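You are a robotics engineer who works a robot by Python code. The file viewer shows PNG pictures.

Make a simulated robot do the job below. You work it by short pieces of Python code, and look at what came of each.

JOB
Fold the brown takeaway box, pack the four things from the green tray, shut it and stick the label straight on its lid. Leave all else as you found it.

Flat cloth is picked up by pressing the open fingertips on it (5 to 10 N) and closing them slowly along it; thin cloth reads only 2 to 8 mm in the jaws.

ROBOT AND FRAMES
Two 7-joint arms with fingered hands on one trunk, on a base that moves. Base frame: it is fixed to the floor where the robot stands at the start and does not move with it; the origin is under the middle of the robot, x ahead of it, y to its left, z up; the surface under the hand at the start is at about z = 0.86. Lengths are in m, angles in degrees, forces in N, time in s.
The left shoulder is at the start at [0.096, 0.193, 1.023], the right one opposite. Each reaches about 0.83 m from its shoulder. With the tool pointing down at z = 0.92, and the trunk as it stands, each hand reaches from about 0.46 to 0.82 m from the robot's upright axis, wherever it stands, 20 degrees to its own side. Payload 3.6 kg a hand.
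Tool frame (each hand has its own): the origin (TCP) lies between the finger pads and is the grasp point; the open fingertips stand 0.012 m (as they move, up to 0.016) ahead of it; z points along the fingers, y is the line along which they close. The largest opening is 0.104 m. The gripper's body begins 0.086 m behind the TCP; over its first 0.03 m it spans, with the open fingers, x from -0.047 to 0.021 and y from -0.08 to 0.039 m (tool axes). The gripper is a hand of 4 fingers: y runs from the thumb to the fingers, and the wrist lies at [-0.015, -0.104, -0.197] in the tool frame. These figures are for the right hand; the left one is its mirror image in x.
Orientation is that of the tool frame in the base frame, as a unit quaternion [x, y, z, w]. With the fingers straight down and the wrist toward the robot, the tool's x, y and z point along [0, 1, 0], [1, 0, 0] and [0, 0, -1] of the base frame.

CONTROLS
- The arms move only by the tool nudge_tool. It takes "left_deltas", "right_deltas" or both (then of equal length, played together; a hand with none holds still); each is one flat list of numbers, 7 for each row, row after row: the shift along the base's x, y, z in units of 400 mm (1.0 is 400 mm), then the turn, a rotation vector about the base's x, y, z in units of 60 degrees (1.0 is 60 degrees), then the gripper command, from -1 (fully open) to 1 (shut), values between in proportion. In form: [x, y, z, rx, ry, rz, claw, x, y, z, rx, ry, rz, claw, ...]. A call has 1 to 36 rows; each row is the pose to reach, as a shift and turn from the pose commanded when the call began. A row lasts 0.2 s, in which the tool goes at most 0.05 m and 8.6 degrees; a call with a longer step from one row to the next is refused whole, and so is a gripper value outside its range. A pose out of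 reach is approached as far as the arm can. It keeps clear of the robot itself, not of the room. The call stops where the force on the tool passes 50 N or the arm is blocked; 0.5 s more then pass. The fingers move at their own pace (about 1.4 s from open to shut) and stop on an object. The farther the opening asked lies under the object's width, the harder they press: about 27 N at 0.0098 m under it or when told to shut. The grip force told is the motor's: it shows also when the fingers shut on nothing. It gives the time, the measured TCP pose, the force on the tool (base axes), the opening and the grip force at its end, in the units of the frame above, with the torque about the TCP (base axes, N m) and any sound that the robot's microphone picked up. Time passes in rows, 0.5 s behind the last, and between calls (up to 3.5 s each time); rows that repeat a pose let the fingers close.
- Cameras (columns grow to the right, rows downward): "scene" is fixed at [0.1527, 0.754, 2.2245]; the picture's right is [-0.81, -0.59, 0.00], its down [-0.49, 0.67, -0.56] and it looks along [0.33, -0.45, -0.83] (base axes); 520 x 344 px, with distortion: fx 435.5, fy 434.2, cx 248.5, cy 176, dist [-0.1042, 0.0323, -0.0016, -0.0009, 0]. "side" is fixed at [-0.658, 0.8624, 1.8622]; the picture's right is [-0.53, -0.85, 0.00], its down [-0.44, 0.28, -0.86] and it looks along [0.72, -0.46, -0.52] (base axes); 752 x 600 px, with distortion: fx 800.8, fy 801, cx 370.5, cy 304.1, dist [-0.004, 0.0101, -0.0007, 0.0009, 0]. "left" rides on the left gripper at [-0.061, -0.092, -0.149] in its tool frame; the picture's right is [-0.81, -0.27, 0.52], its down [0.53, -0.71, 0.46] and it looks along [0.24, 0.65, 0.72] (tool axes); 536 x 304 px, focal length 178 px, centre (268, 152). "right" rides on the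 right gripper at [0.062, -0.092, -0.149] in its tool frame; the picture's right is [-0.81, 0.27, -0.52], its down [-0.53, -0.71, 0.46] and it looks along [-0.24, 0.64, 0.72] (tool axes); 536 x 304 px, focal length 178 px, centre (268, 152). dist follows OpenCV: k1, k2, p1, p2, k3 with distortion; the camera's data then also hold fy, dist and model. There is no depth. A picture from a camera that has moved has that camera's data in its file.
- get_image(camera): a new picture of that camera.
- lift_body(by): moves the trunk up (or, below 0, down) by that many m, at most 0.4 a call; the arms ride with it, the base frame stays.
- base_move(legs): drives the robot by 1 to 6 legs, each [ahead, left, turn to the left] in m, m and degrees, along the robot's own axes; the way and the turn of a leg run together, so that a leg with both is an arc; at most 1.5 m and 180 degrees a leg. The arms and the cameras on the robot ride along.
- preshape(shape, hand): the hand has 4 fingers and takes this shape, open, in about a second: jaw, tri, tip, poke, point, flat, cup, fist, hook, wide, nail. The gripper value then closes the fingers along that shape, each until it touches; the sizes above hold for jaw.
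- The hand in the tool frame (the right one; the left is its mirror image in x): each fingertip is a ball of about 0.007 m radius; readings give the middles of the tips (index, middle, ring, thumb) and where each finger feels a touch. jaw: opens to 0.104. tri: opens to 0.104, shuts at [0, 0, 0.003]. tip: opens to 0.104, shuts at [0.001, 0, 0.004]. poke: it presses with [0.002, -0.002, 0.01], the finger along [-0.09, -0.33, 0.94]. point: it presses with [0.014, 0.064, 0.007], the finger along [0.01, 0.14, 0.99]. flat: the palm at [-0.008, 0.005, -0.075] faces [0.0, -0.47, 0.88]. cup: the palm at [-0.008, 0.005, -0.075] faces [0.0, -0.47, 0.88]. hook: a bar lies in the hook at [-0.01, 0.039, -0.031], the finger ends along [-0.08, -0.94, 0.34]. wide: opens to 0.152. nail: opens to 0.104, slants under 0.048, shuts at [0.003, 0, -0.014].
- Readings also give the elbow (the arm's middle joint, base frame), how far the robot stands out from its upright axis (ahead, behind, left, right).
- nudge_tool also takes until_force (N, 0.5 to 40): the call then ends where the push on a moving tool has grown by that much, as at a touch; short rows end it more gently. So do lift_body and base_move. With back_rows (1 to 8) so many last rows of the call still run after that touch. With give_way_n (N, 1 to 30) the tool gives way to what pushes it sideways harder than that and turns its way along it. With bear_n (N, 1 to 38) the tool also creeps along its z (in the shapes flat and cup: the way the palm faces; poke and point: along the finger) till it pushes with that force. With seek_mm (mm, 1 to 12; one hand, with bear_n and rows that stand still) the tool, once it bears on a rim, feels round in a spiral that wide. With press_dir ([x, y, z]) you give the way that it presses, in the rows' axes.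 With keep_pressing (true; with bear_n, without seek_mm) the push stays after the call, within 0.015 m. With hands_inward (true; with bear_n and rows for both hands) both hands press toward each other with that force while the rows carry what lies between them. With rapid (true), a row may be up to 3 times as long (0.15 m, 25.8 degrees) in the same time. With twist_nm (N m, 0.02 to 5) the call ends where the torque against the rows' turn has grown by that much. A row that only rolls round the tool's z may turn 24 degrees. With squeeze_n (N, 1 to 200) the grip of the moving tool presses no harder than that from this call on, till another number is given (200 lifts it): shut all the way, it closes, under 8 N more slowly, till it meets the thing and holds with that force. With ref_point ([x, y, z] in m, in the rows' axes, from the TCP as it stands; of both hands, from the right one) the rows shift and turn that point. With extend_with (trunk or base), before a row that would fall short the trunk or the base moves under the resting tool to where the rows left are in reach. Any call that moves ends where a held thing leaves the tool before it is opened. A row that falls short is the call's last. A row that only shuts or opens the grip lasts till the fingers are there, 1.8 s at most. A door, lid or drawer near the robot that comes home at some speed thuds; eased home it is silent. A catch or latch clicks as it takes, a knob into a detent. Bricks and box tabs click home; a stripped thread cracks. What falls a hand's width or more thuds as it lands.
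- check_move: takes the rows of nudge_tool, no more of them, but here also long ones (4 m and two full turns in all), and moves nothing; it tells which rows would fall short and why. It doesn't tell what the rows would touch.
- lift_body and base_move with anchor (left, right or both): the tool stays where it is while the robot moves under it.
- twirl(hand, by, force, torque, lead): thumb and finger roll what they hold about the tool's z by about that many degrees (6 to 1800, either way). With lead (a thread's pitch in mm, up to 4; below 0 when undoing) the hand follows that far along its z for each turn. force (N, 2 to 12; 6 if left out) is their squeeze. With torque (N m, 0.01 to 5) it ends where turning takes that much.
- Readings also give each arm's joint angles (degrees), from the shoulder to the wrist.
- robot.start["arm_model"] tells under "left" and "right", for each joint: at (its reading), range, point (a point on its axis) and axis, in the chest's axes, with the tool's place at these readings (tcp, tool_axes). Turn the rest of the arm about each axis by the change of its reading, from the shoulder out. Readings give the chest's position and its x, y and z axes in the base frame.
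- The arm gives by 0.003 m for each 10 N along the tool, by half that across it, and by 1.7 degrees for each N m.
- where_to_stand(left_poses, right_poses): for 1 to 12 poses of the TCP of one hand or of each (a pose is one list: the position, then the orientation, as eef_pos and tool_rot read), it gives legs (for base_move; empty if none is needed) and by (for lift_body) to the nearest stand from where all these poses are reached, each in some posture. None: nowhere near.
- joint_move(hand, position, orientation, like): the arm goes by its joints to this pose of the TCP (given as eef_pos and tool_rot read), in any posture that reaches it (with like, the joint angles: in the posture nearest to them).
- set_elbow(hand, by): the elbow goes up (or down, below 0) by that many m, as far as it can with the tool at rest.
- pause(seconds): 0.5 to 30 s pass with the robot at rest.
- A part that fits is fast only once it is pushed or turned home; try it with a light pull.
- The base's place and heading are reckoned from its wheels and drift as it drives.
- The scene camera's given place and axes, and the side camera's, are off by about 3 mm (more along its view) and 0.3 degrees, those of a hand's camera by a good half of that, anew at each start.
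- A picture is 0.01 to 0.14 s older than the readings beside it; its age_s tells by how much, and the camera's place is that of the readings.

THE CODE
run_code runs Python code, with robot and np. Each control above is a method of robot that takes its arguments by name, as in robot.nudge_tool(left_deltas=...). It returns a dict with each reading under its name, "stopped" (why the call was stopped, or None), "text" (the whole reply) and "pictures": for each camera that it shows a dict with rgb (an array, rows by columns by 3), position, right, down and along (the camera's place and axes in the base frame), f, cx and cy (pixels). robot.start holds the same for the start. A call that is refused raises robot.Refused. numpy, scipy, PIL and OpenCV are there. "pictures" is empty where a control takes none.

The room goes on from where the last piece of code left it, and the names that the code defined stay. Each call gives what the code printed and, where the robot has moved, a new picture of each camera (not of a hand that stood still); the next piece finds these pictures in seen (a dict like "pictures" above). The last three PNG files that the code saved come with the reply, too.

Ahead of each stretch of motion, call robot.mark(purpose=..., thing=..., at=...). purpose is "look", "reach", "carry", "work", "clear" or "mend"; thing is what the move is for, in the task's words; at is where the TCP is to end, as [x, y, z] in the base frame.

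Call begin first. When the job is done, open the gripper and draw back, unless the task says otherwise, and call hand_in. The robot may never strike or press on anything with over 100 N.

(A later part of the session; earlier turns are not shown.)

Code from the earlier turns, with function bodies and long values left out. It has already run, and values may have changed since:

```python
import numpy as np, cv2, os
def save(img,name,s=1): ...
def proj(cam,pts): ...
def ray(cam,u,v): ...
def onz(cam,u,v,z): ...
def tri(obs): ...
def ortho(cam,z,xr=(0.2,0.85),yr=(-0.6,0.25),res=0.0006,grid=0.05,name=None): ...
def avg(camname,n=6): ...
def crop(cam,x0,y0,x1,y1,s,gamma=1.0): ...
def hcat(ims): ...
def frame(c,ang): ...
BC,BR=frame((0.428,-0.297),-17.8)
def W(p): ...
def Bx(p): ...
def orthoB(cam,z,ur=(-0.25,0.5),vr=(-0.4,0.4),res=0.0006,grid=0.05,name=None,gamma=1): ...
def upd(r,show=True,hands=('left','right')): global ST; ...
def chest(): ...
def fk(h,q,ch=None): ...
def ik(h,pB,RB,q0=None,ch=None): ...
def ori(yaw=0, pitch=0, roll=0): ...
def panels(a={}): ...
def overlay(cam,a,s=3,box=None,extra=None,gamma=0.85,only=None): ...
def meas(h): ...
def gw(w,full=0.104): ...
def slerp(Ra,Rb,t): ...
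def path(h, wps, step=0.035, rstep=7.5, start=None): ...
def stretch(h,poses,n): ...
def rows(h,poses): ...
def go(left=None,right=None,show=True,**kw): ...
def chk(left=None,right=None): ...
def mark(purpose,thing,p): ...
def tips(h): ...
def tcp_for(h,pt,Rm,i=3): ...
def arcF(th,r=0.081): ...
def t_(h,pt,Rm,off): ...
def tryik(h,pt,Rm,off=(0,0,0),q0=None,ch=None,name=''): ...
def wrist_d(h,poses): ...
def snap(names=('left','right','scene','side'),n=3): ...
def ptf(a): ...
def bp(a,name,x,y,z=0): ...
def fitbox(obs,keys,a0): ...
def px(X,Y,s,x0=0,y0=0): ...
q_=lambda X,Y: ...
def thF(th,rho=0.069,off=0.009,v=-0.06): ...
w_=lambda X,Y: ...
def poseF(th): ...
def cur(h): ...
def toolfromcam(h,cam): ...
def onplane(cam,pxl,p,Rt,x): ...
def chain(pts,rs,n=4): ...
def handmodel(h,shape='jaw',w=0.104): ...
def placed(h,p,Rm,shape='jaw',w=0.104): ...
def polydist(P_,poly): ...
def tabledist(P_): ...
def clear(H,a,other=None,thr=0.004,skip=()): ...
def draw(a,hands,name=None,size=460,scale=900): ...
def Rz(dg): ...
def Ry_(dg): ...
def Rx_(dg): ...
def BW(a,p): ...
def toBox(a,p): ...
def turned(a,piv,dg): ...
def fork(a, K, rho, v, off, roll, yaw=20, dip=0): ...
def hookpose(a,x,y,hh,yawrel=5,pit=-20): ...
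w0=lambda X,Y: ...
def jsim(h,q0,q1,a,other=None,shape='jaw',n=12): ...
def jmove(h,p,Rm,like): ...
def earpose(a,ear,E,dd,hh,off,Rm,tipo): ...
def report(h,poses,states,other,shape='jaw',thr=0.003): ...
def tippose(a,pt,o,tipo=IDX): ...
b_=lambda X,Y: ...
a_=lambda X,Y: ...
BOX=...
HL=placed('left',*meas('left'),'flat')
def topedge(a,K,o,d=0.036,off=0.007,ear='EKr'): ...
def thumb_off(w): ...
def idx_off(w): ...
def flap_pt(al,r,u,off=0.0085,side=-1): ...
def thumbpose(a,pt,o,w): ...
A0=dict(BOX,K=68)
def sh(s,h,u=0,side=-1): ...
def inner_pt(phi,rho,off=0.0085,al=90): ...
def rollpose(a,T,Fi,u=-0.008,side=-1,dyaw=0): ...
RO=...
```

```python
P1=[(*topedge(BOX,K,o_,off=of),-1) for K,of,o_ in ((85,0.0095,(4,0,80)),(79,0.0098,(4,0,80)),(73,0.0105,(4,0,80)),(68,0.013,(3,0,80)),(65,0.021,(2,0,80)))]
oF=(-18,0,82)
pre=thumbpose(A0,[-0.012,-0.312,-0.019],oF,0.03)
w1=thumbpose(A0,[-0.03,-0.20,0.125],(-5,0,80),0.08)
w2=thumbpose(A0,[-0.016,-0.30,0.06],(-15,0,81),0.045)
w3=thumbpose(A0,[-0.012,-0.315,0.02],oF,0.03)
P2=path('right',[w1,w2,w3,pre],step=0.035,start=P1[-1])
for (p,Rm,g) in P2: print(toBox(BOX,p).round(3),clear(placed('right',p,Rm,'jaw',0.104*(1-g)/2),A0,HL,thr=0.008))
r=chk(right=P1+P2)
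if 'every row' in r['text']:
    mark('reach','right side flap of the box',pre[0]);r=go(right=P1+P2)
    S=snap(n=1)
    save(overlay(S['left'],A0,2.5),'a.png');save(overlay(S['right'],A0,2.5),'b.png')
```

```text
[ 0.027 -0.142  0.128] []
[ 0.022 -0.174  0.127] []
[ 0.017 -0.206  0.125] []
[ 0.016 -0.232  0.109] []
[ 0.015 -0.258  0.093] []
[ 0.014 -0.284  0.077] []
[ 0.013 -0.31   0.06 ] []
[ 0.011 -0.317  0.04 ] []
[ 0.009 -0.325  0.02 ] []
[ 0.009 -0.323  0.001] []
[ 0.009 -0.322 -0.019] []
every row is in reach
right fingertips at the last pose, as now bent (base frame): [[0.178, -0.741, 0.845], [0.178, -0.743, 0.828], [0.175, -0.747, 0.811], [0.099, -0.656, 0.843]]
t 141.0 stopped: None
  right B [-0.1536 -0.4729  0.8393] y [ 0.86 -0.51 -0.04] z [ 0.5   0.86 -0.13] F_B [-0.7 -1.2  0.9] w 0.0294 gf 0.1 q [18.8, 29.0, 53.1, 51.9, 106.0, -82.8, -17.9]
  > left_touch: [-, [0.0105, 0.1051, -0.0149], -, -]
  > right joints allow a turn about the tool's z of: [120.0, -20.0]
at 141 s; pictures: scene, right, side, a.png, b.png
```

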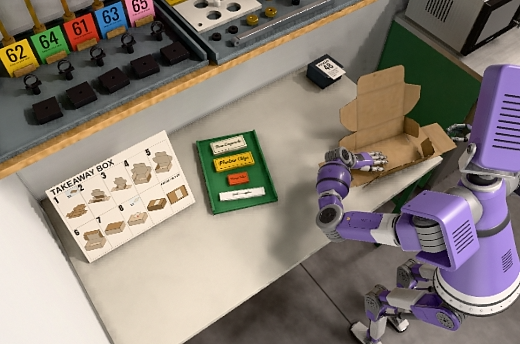

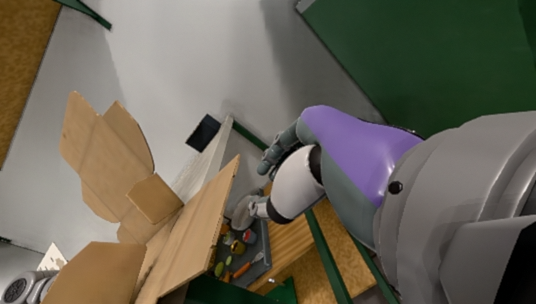

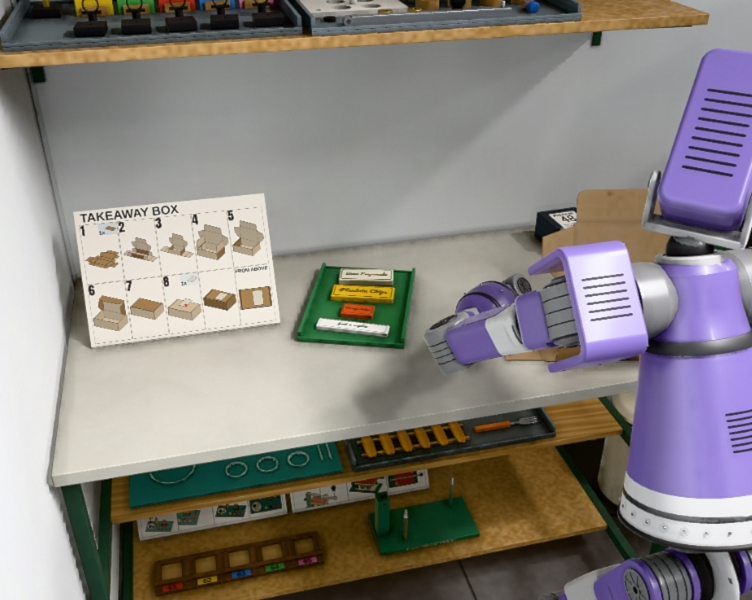

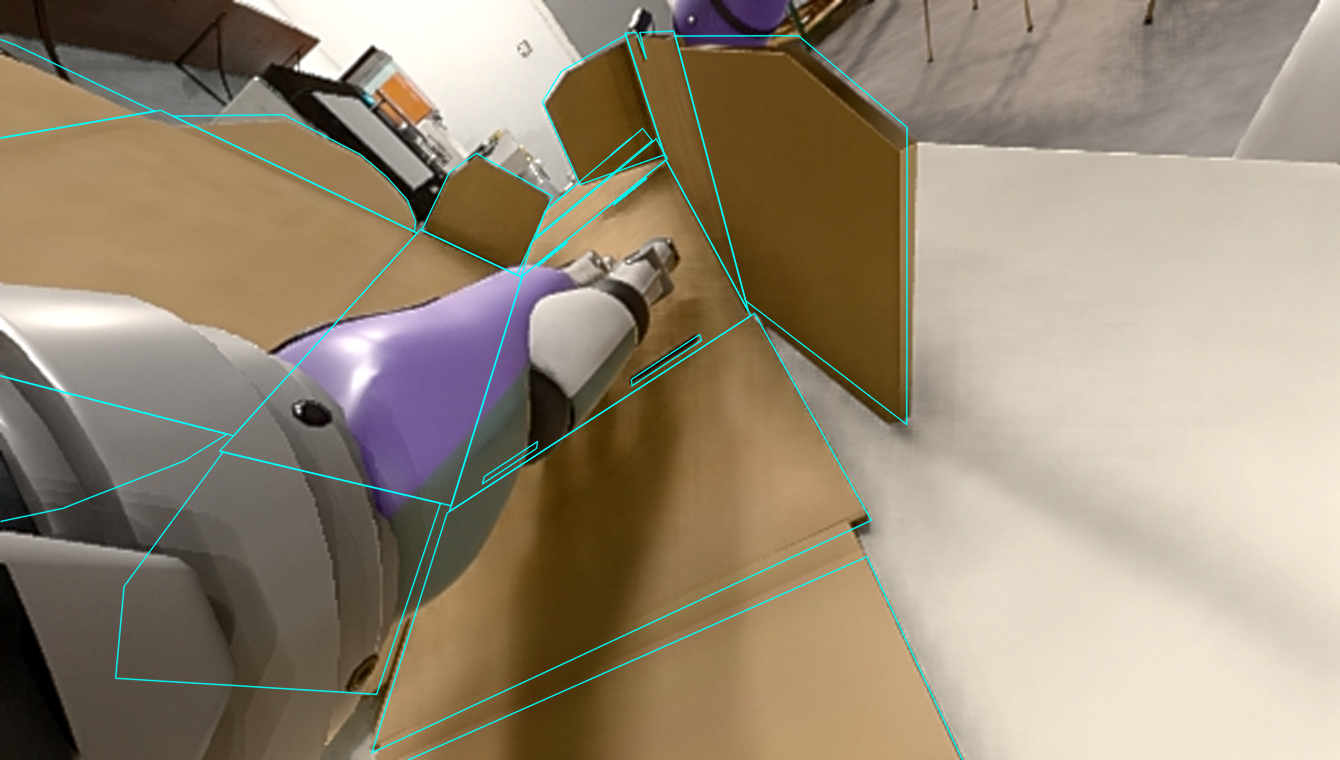

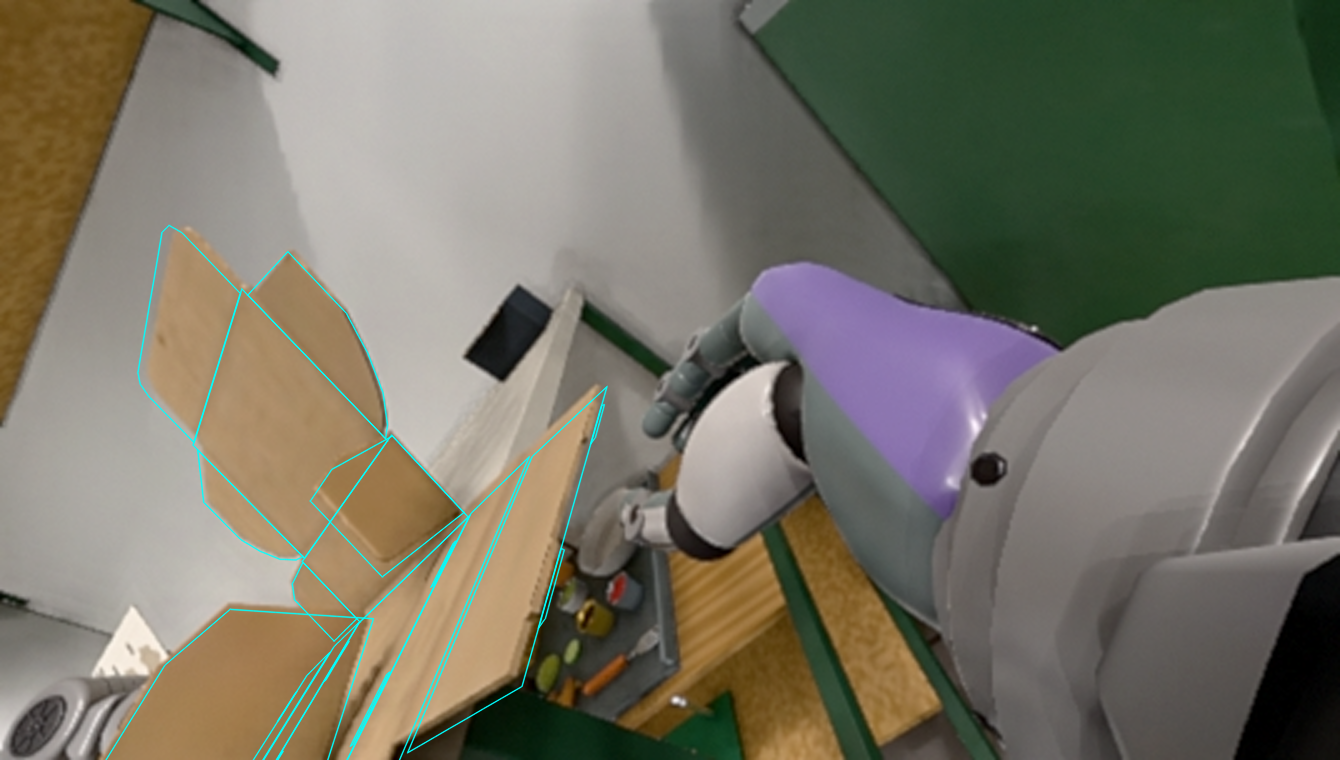

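```python
S=snap(('left','right'),n=4)
save(crop(S['right'],90,140,260,304,7,0.85),'a.png')
save(crop(S['left'],150,0,310,130,8,0.8),'b.png')
print(tips('right').round(4),[toBox(BOX,t).round(4) for t in tips('right')])
```

```text
[[-0.1321 -0.479   0.8446]
 [-0.1338 -0.4814  0.8275]
 [-0.1365 -0.4871  0.8115]
 [-0.1702 -0.4597  0.8397]] [array([ 0.0282, -0.3222, -0.0159]), array([ 0.0271, -0.3249, -0.033 ]), array([ 0.0257, -0.3311, -0.049 ]), array([-0.0133, -0.3121, -0.0208])]
at 141 s; pictures: a.png, b.png
```

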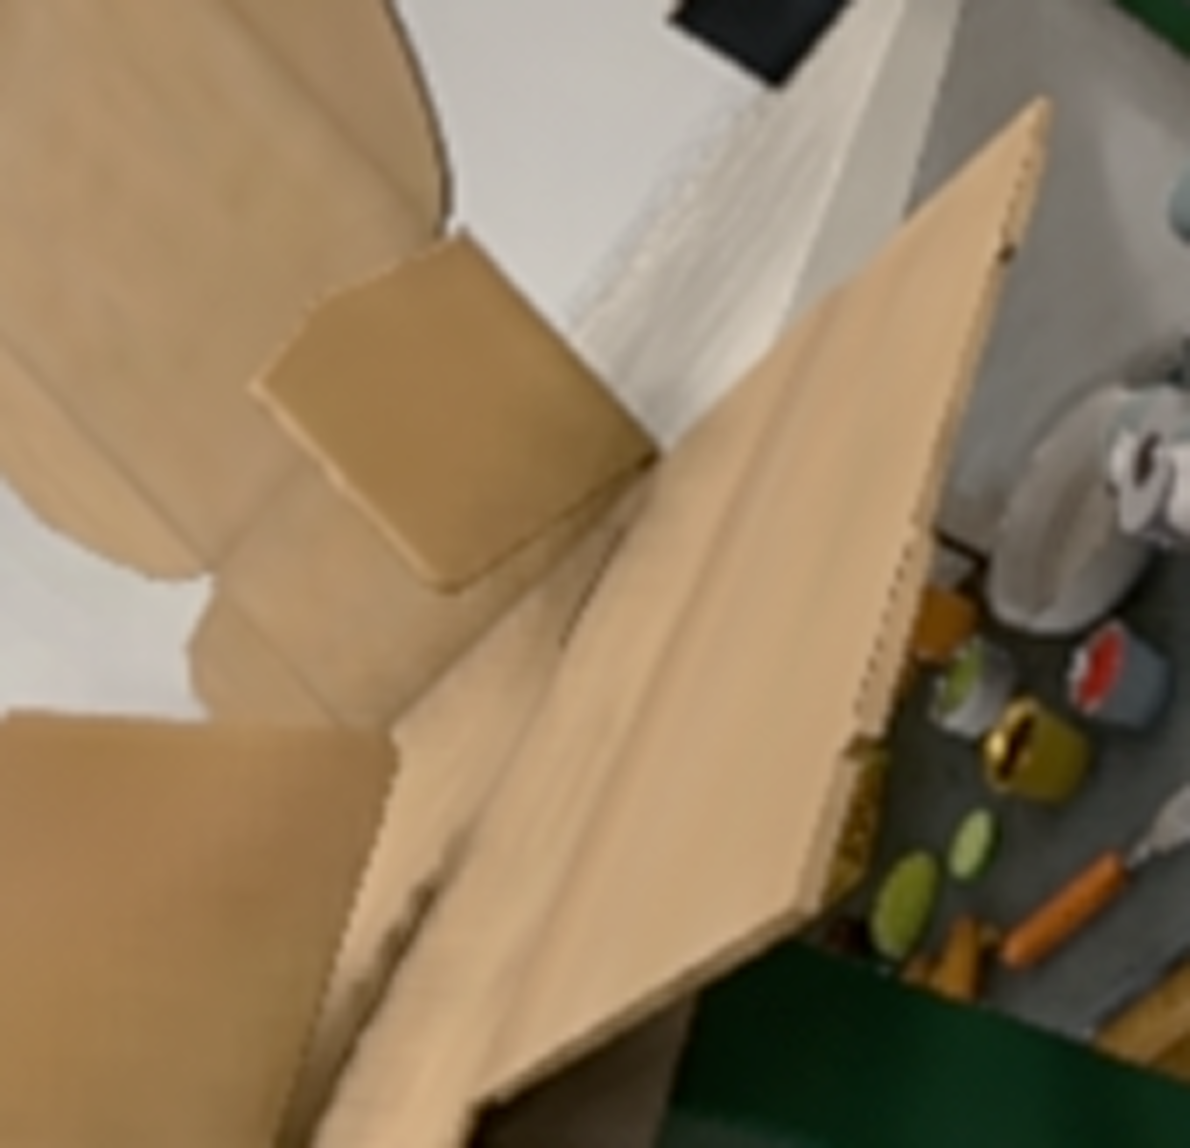

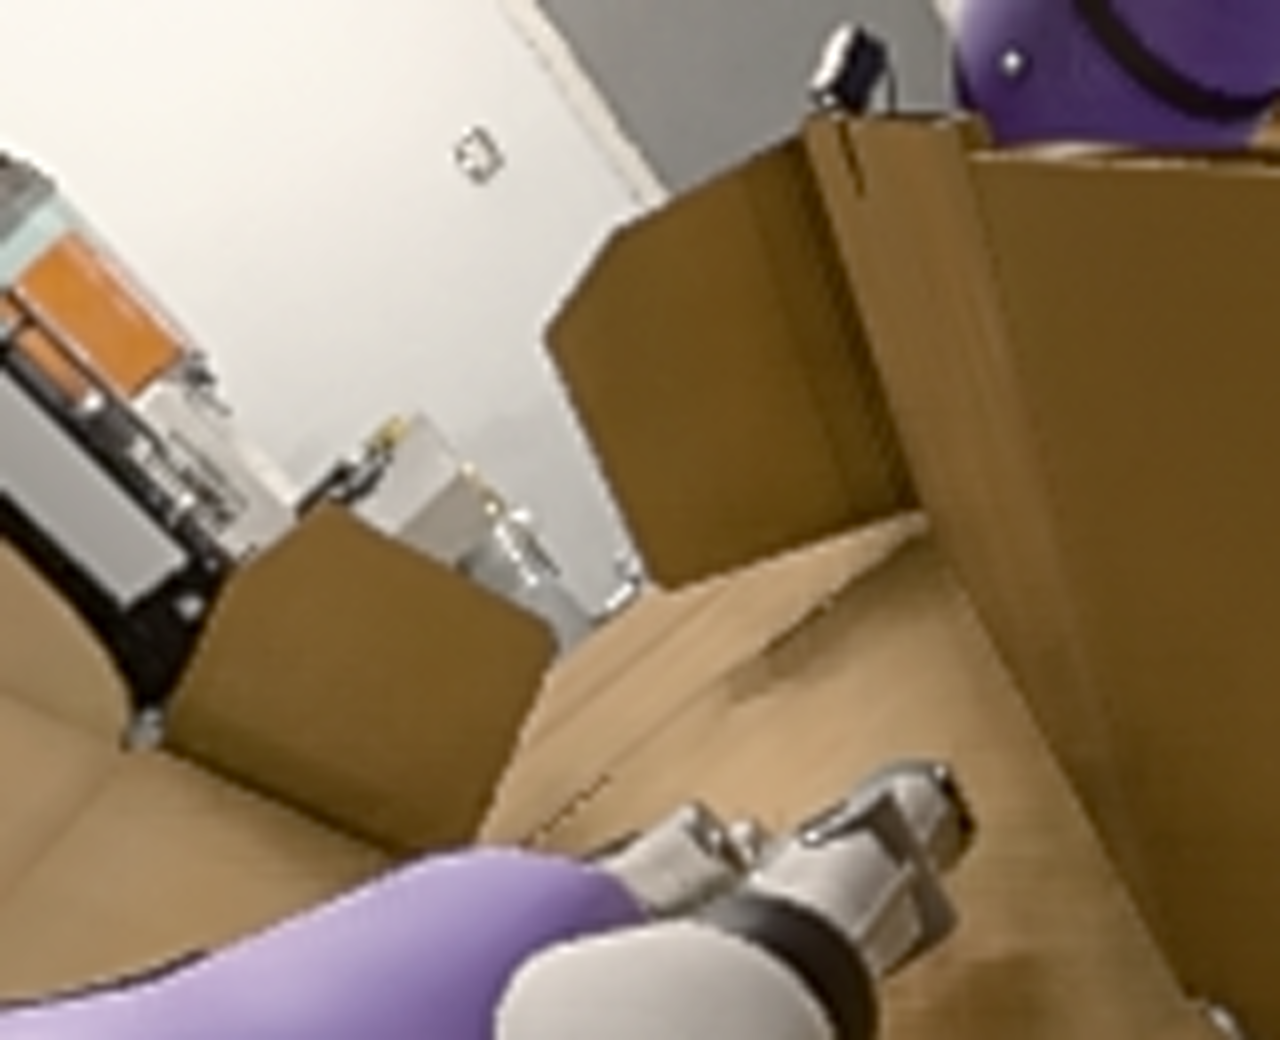

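```python
R_=lambda X,Y:px(X,Y,7,90,140);L_=lambda X,Y:px(X,Y,8,150,0)
obs=[(S['right'],'EKr',(.141,-.19),R_(252,385)),(S['right'],'EKr',(.081,-.19),R_(440,597)),(S['right'],'EKr',(.157,-.118),R_(462,232)),(S['right'],'EKr',(.081,-.118),R_(660,452)),
(S['left'],'EKr',(.141,-.19),L_(322,500)),(S['left'],'EKr',(.081,-.19),L_(565,635)),(S['left'],'EKr',(.157,-.118),L_(165,720)),
(S['left'],'EFr',(-.141,-.19),L_(545,335)),(S['left'],'EFr',(-.081,-.19),L_(660,593)),(S['right'],'EFr',(-.081,-.19),R_(395,735)),(S['right'],'EFr',(-.141,-.19),R_(5,712)),
(S['right'],'Nr',(.071,-.29),R_(1045,100)),(S['right'],'Nr',(-.071,-.29),R_(812,912))]
a=fitbox(obs,['u','v','yaw','K','EKr','F','EFr','Or'],A0)
print(tri([(S['right'],R_(252,385)),(S['left'],L_(322,500))]) if 0 else '')
```

```text
{'u': -0.0863, 'v': -0.1587, 'yaw': -12.8067, 'K': 67.0702, 'EKr': 75.2305, 'F': 73.2741, 'EFr': 78.4768, 'Or': 1.1125} res [ 1.   1.4  2.4  2.   1.6  1.   1.3  0.3 -0.3 -0.7 -0.4 -1.1 -2.4  3.  -1.4 -1.3 -1.1 -0.3  2.4  2.1  0.6  2.1  1.5 -1.4 -0.3  0.1]

at 141 s; pictures: none, as the robot has not moved
```

```python
BOX=dict(BOX,u=-0.0863,v=-0.1588,yaw=-13.0,K=67.3,EKr=75,F=73.4,EFr=78.3)
def dpose(a,T,d,zp,side=-1):
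    # T thumb tip (box), d thumb->finger (box), zp preferred finger direction (box)
    d=np.array(d,float);w=min(0.104,np.linalg.norm(d)-0.015);y=d/np.linalg.norm(d);z=np.array(zp,float);z=z-y*(z@y);z/=np.linalg.norm(z)
    Rm=Rz(a['yaw'])@np.stack([np.cross(y,z),y,z],1);return BW(a,T)-Rm@thumb_off(max(w,0)),Rm,gw(max(w,0))
def flapd(al,du,ds,dh,side=-1):
    c,s=np.cos(np.radians(al)),np.sin(np.radians(al))
    return np.array([du,side*(dh*c-ds*s),dh*s+ds*c])
zp=ori(*oF)[:,2];print(zp,ori(*oF)[:,1]*0.045)
KEY=[thumbpose(BOX,[-0.012,-0.285,-0.018],oF,0.03),thumbpose(BOX,[-0.012,-0.258,-0.012],oF,0.03),
 thumbpose(BOX,flap_pt(12,0.128,-0.012,0.01),oF,0.03),thumbpose(BOX,flap_pt(25,0.116,-0.012,0.009),oF,0.03),thumbpose(BOX,flap_pt(38,0.102,-0.012,0.0085),oF,0.032),
 dpose(BOX,flap_pt(52,0.088,-0.012),flapd(52,0.047,-0.011,0.016),zp),
 dpose(BOX,flap_pt(65,0.077,-0.011),flapd(65,0.048,-0.008,0.032),zp),
 dpose(BOX,flap_pt(78,0.069,-0.010),flapd(78,0.043,-0.003,0.05),zp),
 dpose(BOX,flap_pt(90,0.066,-0.009),flapd(90,0.032,0.003,0.066),zp)]
q=None
for k,al in zip(KEY,(0,0,12,25,38,52,65,78,90)):
    q=tryik('right',k[0],k[1],q0=q,name=str(al));w=0.104*(1-k[2])/2
    print('    w %.3f'%w,clear(placed('right',k[0],k[1],'jaw',w),dict(BOX,Or=al,EFr=max(78,al),EKr=max(75,al)),HL,thr=0.002))
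P=path('right',KEY,step=0.016,rstep=6);print(len(P));r=chk(right=P)
```

```text
[ 0.306   0.9418 -0.1392] [ 0.0428 -0.0139  0.    ]
0 [ 16.  24.  52.  61. 107. -78. -17.] err 0.0 elbow [-0.47 -0.33  0.95] wrist [-0.34 -0.56  0.86]
    w 0.030 []
0 [ 14.  20.  50.  70. 106. -75. -13.] err 0.0 elbow [-0.49 -0.31  0.94] wrist [-0.33 -0.54  0.86]
    w 0.030 ['idx-Nr -6', 'thumb-Nr -6']
12 [ 11.  19.  50.  79. 106. -72.  -7.] err 0.0 elbow [-0.5  -0.3   0.94] wrist [-0.33 -0.53  0.89]
    w 0.030 ['idx-Nr -2', 'thumb-Nr -1']
25 [  9.  18.  49.  88. 105. -69.  -1.] err 0.0 elbow [-0.51 -0.29  0.93] wrist [-0.32 -0.51  0.91]
    w 0.030 ['idx-Nr 0', 'thumb-Nr 0']
38 [  7.  16.  47.  95. 103. -66.   3.] err 0.0 elbow [-0.52 -0.28  0.93] wrist [-0.32 -0.49  0.93]
    w 0.032 ['thumb-Nr -0']
52 [  6.  11.  46. 101. 104. -60.  -2.] err 0.0 elbow [-0.53 -0.25  0.93] wrist [-0.32 -0.45  0.93]
    w 0.036 ['thumb-Or 1', 'thumb-Nr 0']
65 [ 11.   4.  48.  97. 114. -64. -27.] err 0.0 elbow [-0.5  -0.22  0.91] wrist [-0.31 -0.43  0.9 ]
    w 0.043 ['thumb-Or -0']
78 [ 18.   6.  47.  88. 121. -78. -49.] err 0.0 elbow [-0.47 -0.23  0.91] wrist [-0.27 -0.44  0.88]
    w 0.051 ['idx-Nr -1', 'thumb-Or -0']
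90 [ 20.  12.  42.  85. 124. -86. -65.] err 0.0 elbow [-0.45 -0.26  0.92] wrist [-0.24 -0.46  0.9 ]
    w 0.058 ['idx-Nr -6', 'mid-Nr -0', 'thumb-Or 0']
24
every row is in reach
right fingertips at the last pose, as now bent (base frame): [[0.242, -0.533, 0.98], [0.252, -0.545, 0.973], [0.259, -0.559, 0.968], [0.227, -0.529, 0.939]]
at 141 s; pictures: scene, side
```

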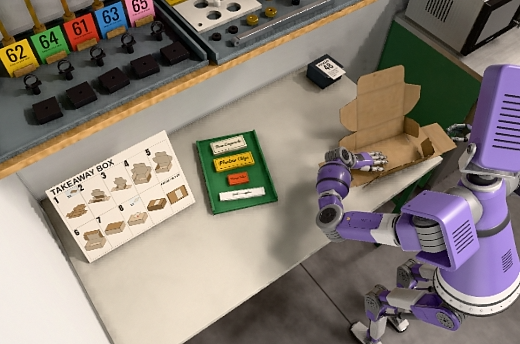

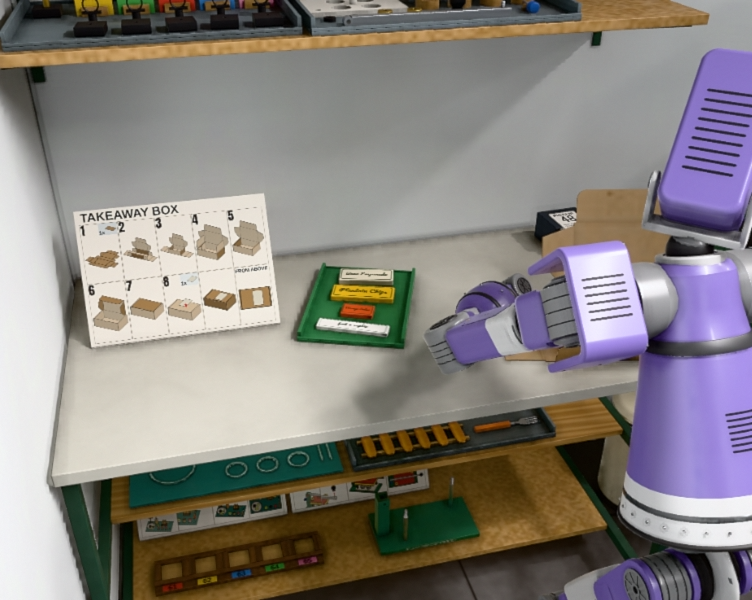

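```python
mark('work','right side wall of the box',P[-1][0]);r=go(right=P+[P[-1]],until_force=12)
print(r['right_touch'],np.round(r['left_wrist_force'],1),[toBox(BOX,t).round(4) for t in tips('right')])
S=snap(('left','right'),n=2)
A1=dict(BOX,Or=90,Nr=8,EFr=90,EKr=90)
save(overlay(S['left'],A1,2.5),'a.png');save(overlay(S['right'],A1,2.5),'b.png');save(crop(S['left'],150,0,310,130,8,0.8),'c.png')
```

```text
t 151.2 stopped: None
  right B [-0.1122 -0.2879  0.9587] y [ 0.47 -0.06  0.88] z [ 0.48  0.85 -0.2 ] F_B [-0.3 -1.7 -1. ] w 0.0588 gf 0.2 q [18.2, 13.6, 40.0, 86.5, 125.6, -83.8, -63.6]
  > left_touch: [-, [0.0108, 0.1056, -0.0157], -, -]
  > right_touch: [[0.0103, 0.038, 0.0115], -, -, [0.0037, -0.0434, 0.011]]
  > right joints allow a turn about the tool's z of: [250.0, -110.0]
[[0.0103, 0.038, 0.0115], None, None, [0.0037, -0.0434, 0.011]] [ 1.5  0.4 13.2] [array([ 0.0157, -0.1242,  0.1315]), array([ 0.0313, -0.1298,  0.1245]), array([ 0.045 , -0.1385,  0.1189]), array([-0.0131, -0.1306,  0.0633])]
at 151 s; pictures: scene, right, side, a.png, b.png, c.png
```

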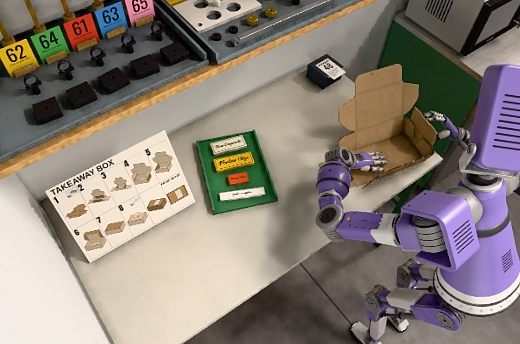

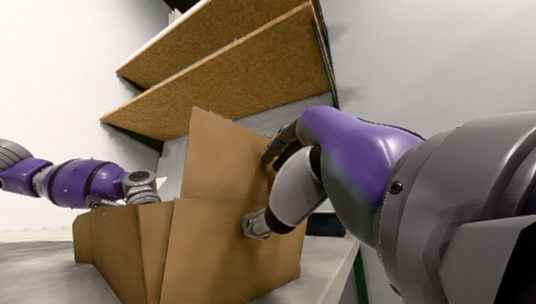

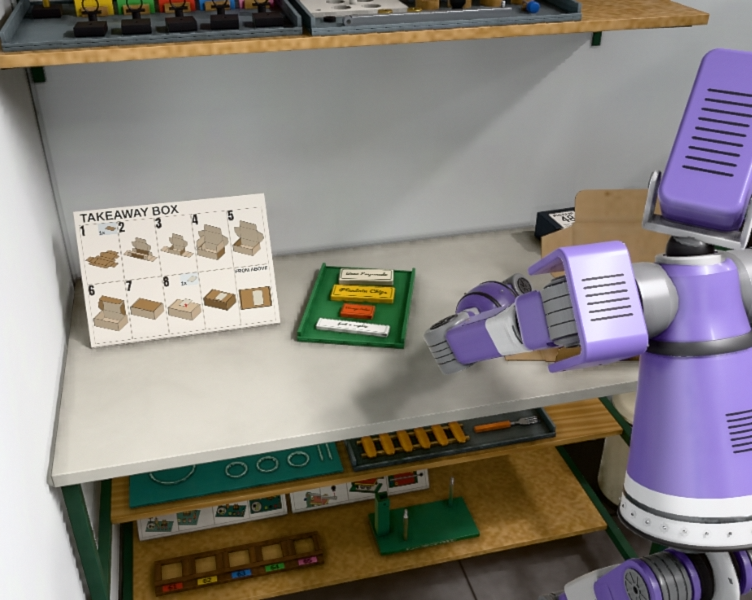

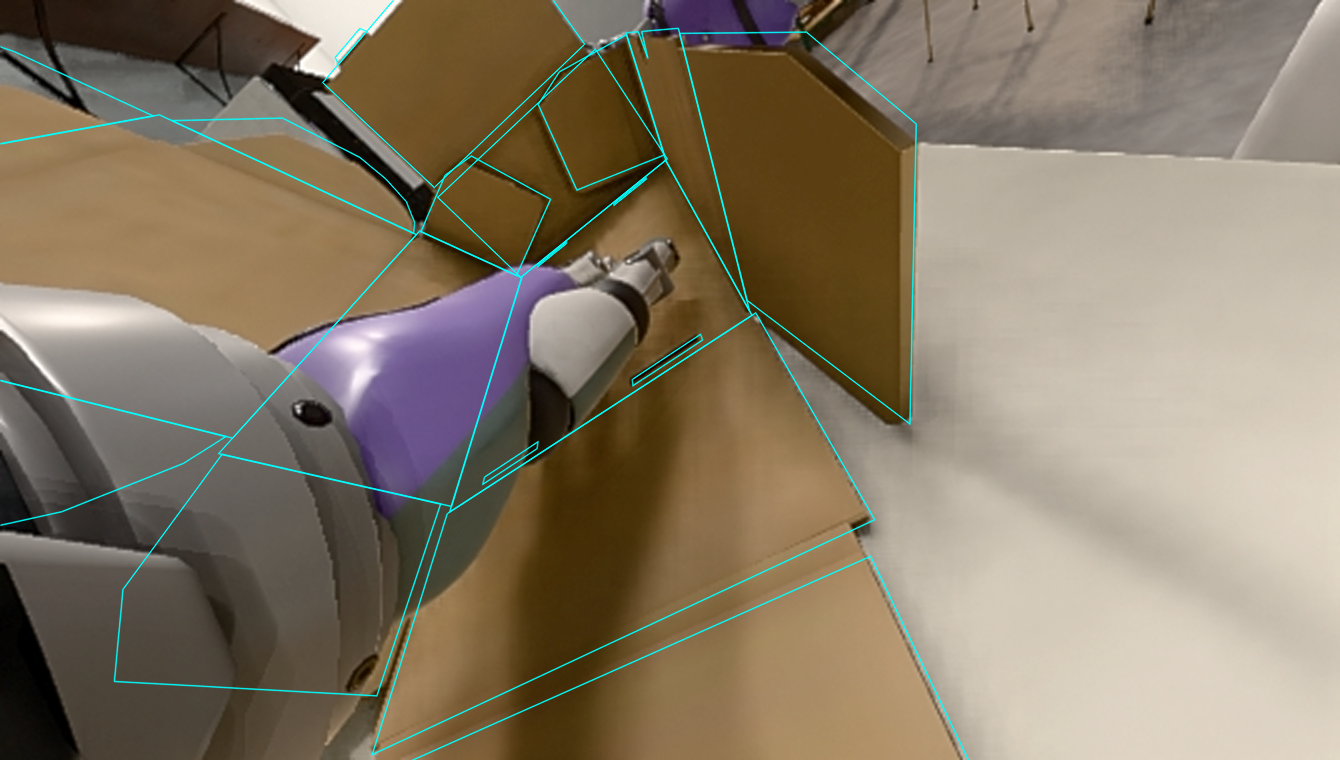

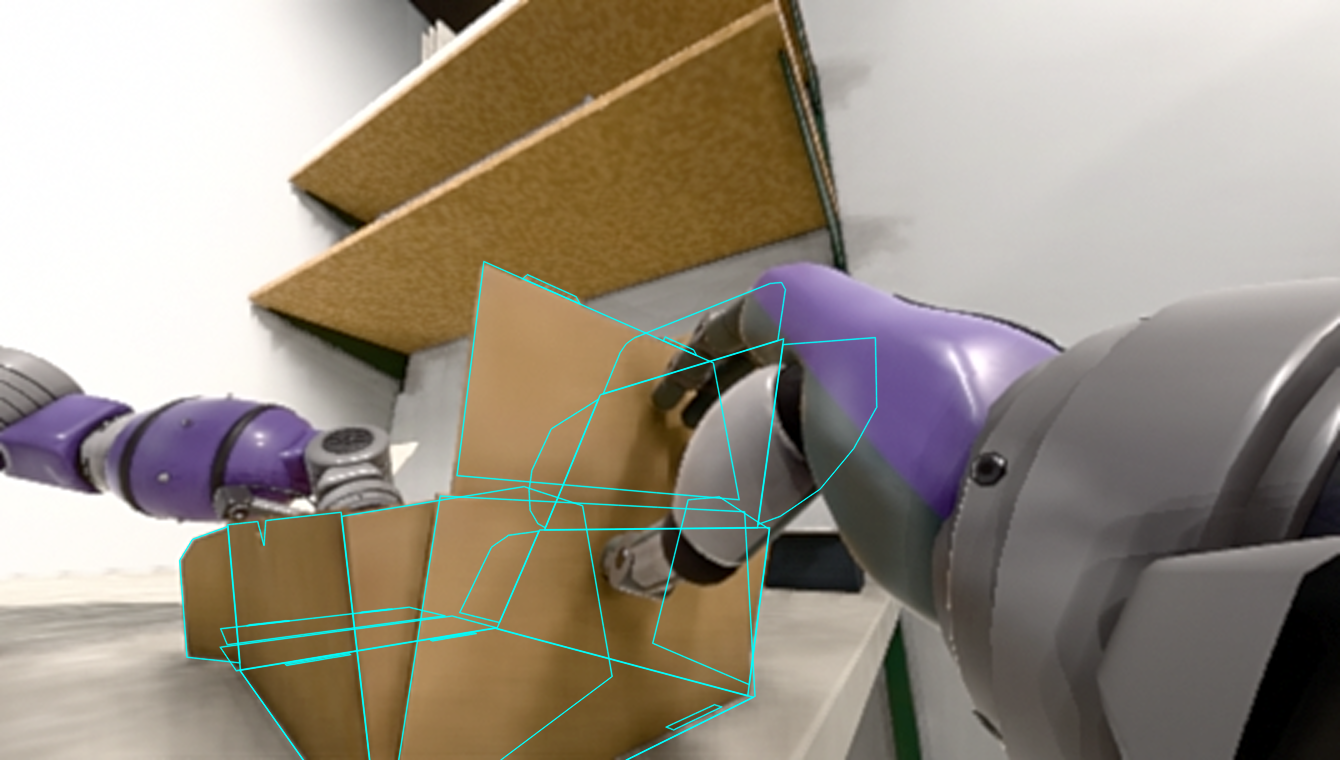

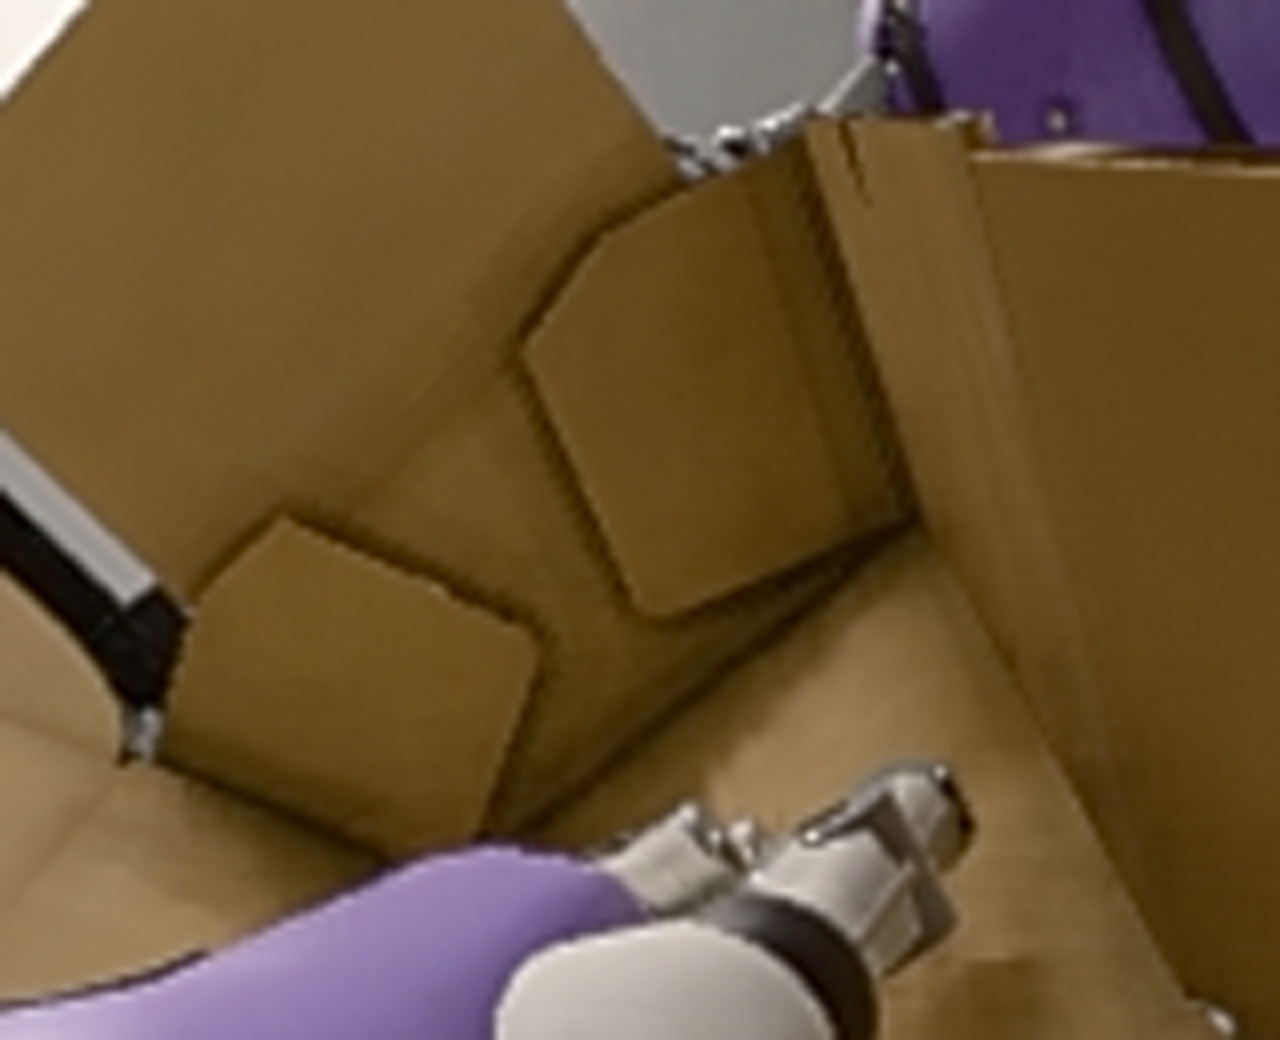

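```python
BOX=dict(BOX,K=64,Or=90,Nr=8,EFr=90,EKr=90)
def rp(a,phi,rho,ht,du=0,dy=0,u=-0.008,side=-1,ts=-0.0085):
    Fi=inner_pt(phi,rho);T=np.array([ts,ht]);d=Fi-T
    pit=np.arctan2(d[1],d[0]);zp=np.array([np.sin(np.radians(dy)),-side*np.sin(pit),-np.cos(pit)])
    return dpose(a,sh(*T,u,side),[du,-side*d[0],d[1]],zp)
KEY=[rp(BOX,18,0.055,0.066,0.02,18),rp(BOX,32,0.058,0.066,0.009,13),rp(BOX,46,0.06,0.066,0.002,8),rp(BOX,60,0.06,0.065,0,5),rp(BOX,75,0.06,0.063,0,2),rp(BOX,90,0.058,0.061,0,0)]
q=None
for k,ph in zip(KEY,(18,32,46,60,75,90)):
    q=tryik('right',k[0],k[1],q0=q,name=str(ph));w=0.104*(1-k[2])/2
    print('    w %.3f'%w,clear(placed('right',k[0],k[1],'jaw',w),dict(BOX,Nr=ph),HL,thr=0.002))
P=path('right',KEY,step=0.016,rstep=6);print(len(P));r=chk(right=P)
if 'every row' in r['text']:
    mark('work','right inner wall of the box',P[-1][0]);r=go(right=P+[P[-1]],until_force=12)
    print(r['right_touch'],np.round(r['left_wrist_force'],1),[toBox(BOX,t).round(4) for t in tips('right')])
    S=snap(('left','right'),n=2)
    A1=dict(BOX,Nr=90)
    save(overlay(S['left'],A1,2.5),'a.png');save(crop(S['right'],0,60,400,304,3.5,0.8),'b.png');save(crop(S['left'],150,0,310,130,8,0.8),'c.png')
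```

```text
18 [ 20.  18.  37.  86. 127. -88. -76.] err 0.0 elbow [-0.45 -0.29  0.93] wrist [-0.22 -0.47  0.92]
    w 0.067 ['idx-Nr -3', 'mid-Nr 2', 'thumb-Or 0']
32 [ 19.  26.  30.  87. 127. -90. -83.] err 0.0 elbow [-0.45 -0.33  0.95] wrist [-0.2  -0.47  0.95]
    w 0.069 ['idx-Nr -3', 'mid-Nr 1', 'thumb-Or 0']
46 [ 19.  35.  23.  89. 126. -89. -85.] err 0.0 elbow [-0.45 -0.36  0.97] wrist [-0.18 -0.47  0.99]
    w 0.070 ['idx-Nr -2', 'mid-Nr -0', 'thumb-Or 0']
60 [ 19.  42.  18.  93. 123. -86. -83.] err 0.0 elbow [-0.45 -0.39  0.99] wrist [-0.17 -0.46  1.02]
    w 0.070 ['idx-Nr -2', 'mid-Nr -1', 'ring-Nr 1', 'thumb-Or 0']
75 [ 21.  48.  12.  97. 119. -82. -78.] err 0.0 elbow [-0.44 -0.41  1.02] wrist [-0.15 -0.45  1.05]
    w 0.068 ['idx-Nr -2', 'mid-Nr -1', 'ring-Nr -1', 'thumb-Or 0']
90 [ 23.  54.   5. 100. 115. -79. -73.] err 0.0 elbow [-0.43 -0.43  1.04] wrist [-0.14 -0.43  1.07]
    w 0.064 ['idx-Nr -1', 'mid-Nr -1', 'ring-Nr -1', 'thumb-Or 0']
15
every row is in reach
right fingertips at the last pose, as now bent (base frame): [[0.253, -0.466, 0.952], [0.267, -0.475, 0.952], [0.281, -0.485, 0.955], [0.221, -0.526, 0.921]]
t 154.9 stopped: None
  right B [-0.1166 -0.2491  0.9452] y [0.23 0.87 0.44] z [ 0.1   0.43 -0.9 ] F_B [ 0.8  0.9 10.2] w 0.0676 gf 0.1 q [27.4, 36.6, 19.0, 101.1, 99.7, -96.3, -65.1]
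  > left_touch: [-, [0.0113, 0.1043, -0.0154], -, -]
  > right_touch: [[0.0089, 0.0436, 0.0104], [-0.0125, 0.046, 0.0124], -, -]
  > right joints allow a turn about the tool's z of: [130.0, -130.0]
[[0.0089, 0.0436, 0.0104], [-0.0125, 0.046, 0.0124], None, None] [ 1.3 -1.1 12.9] [array([-0.0141, -0.0564,  0.0997]), array([ 0.0034, -0.0527,  0.1008]), array([ 0.0201, -0.059 ,  0.1024]), array([-0.01  , -0.1281,  0.0648])]
at 155 s; pictures: scene, right, side, a.png, b.png, c.png
```

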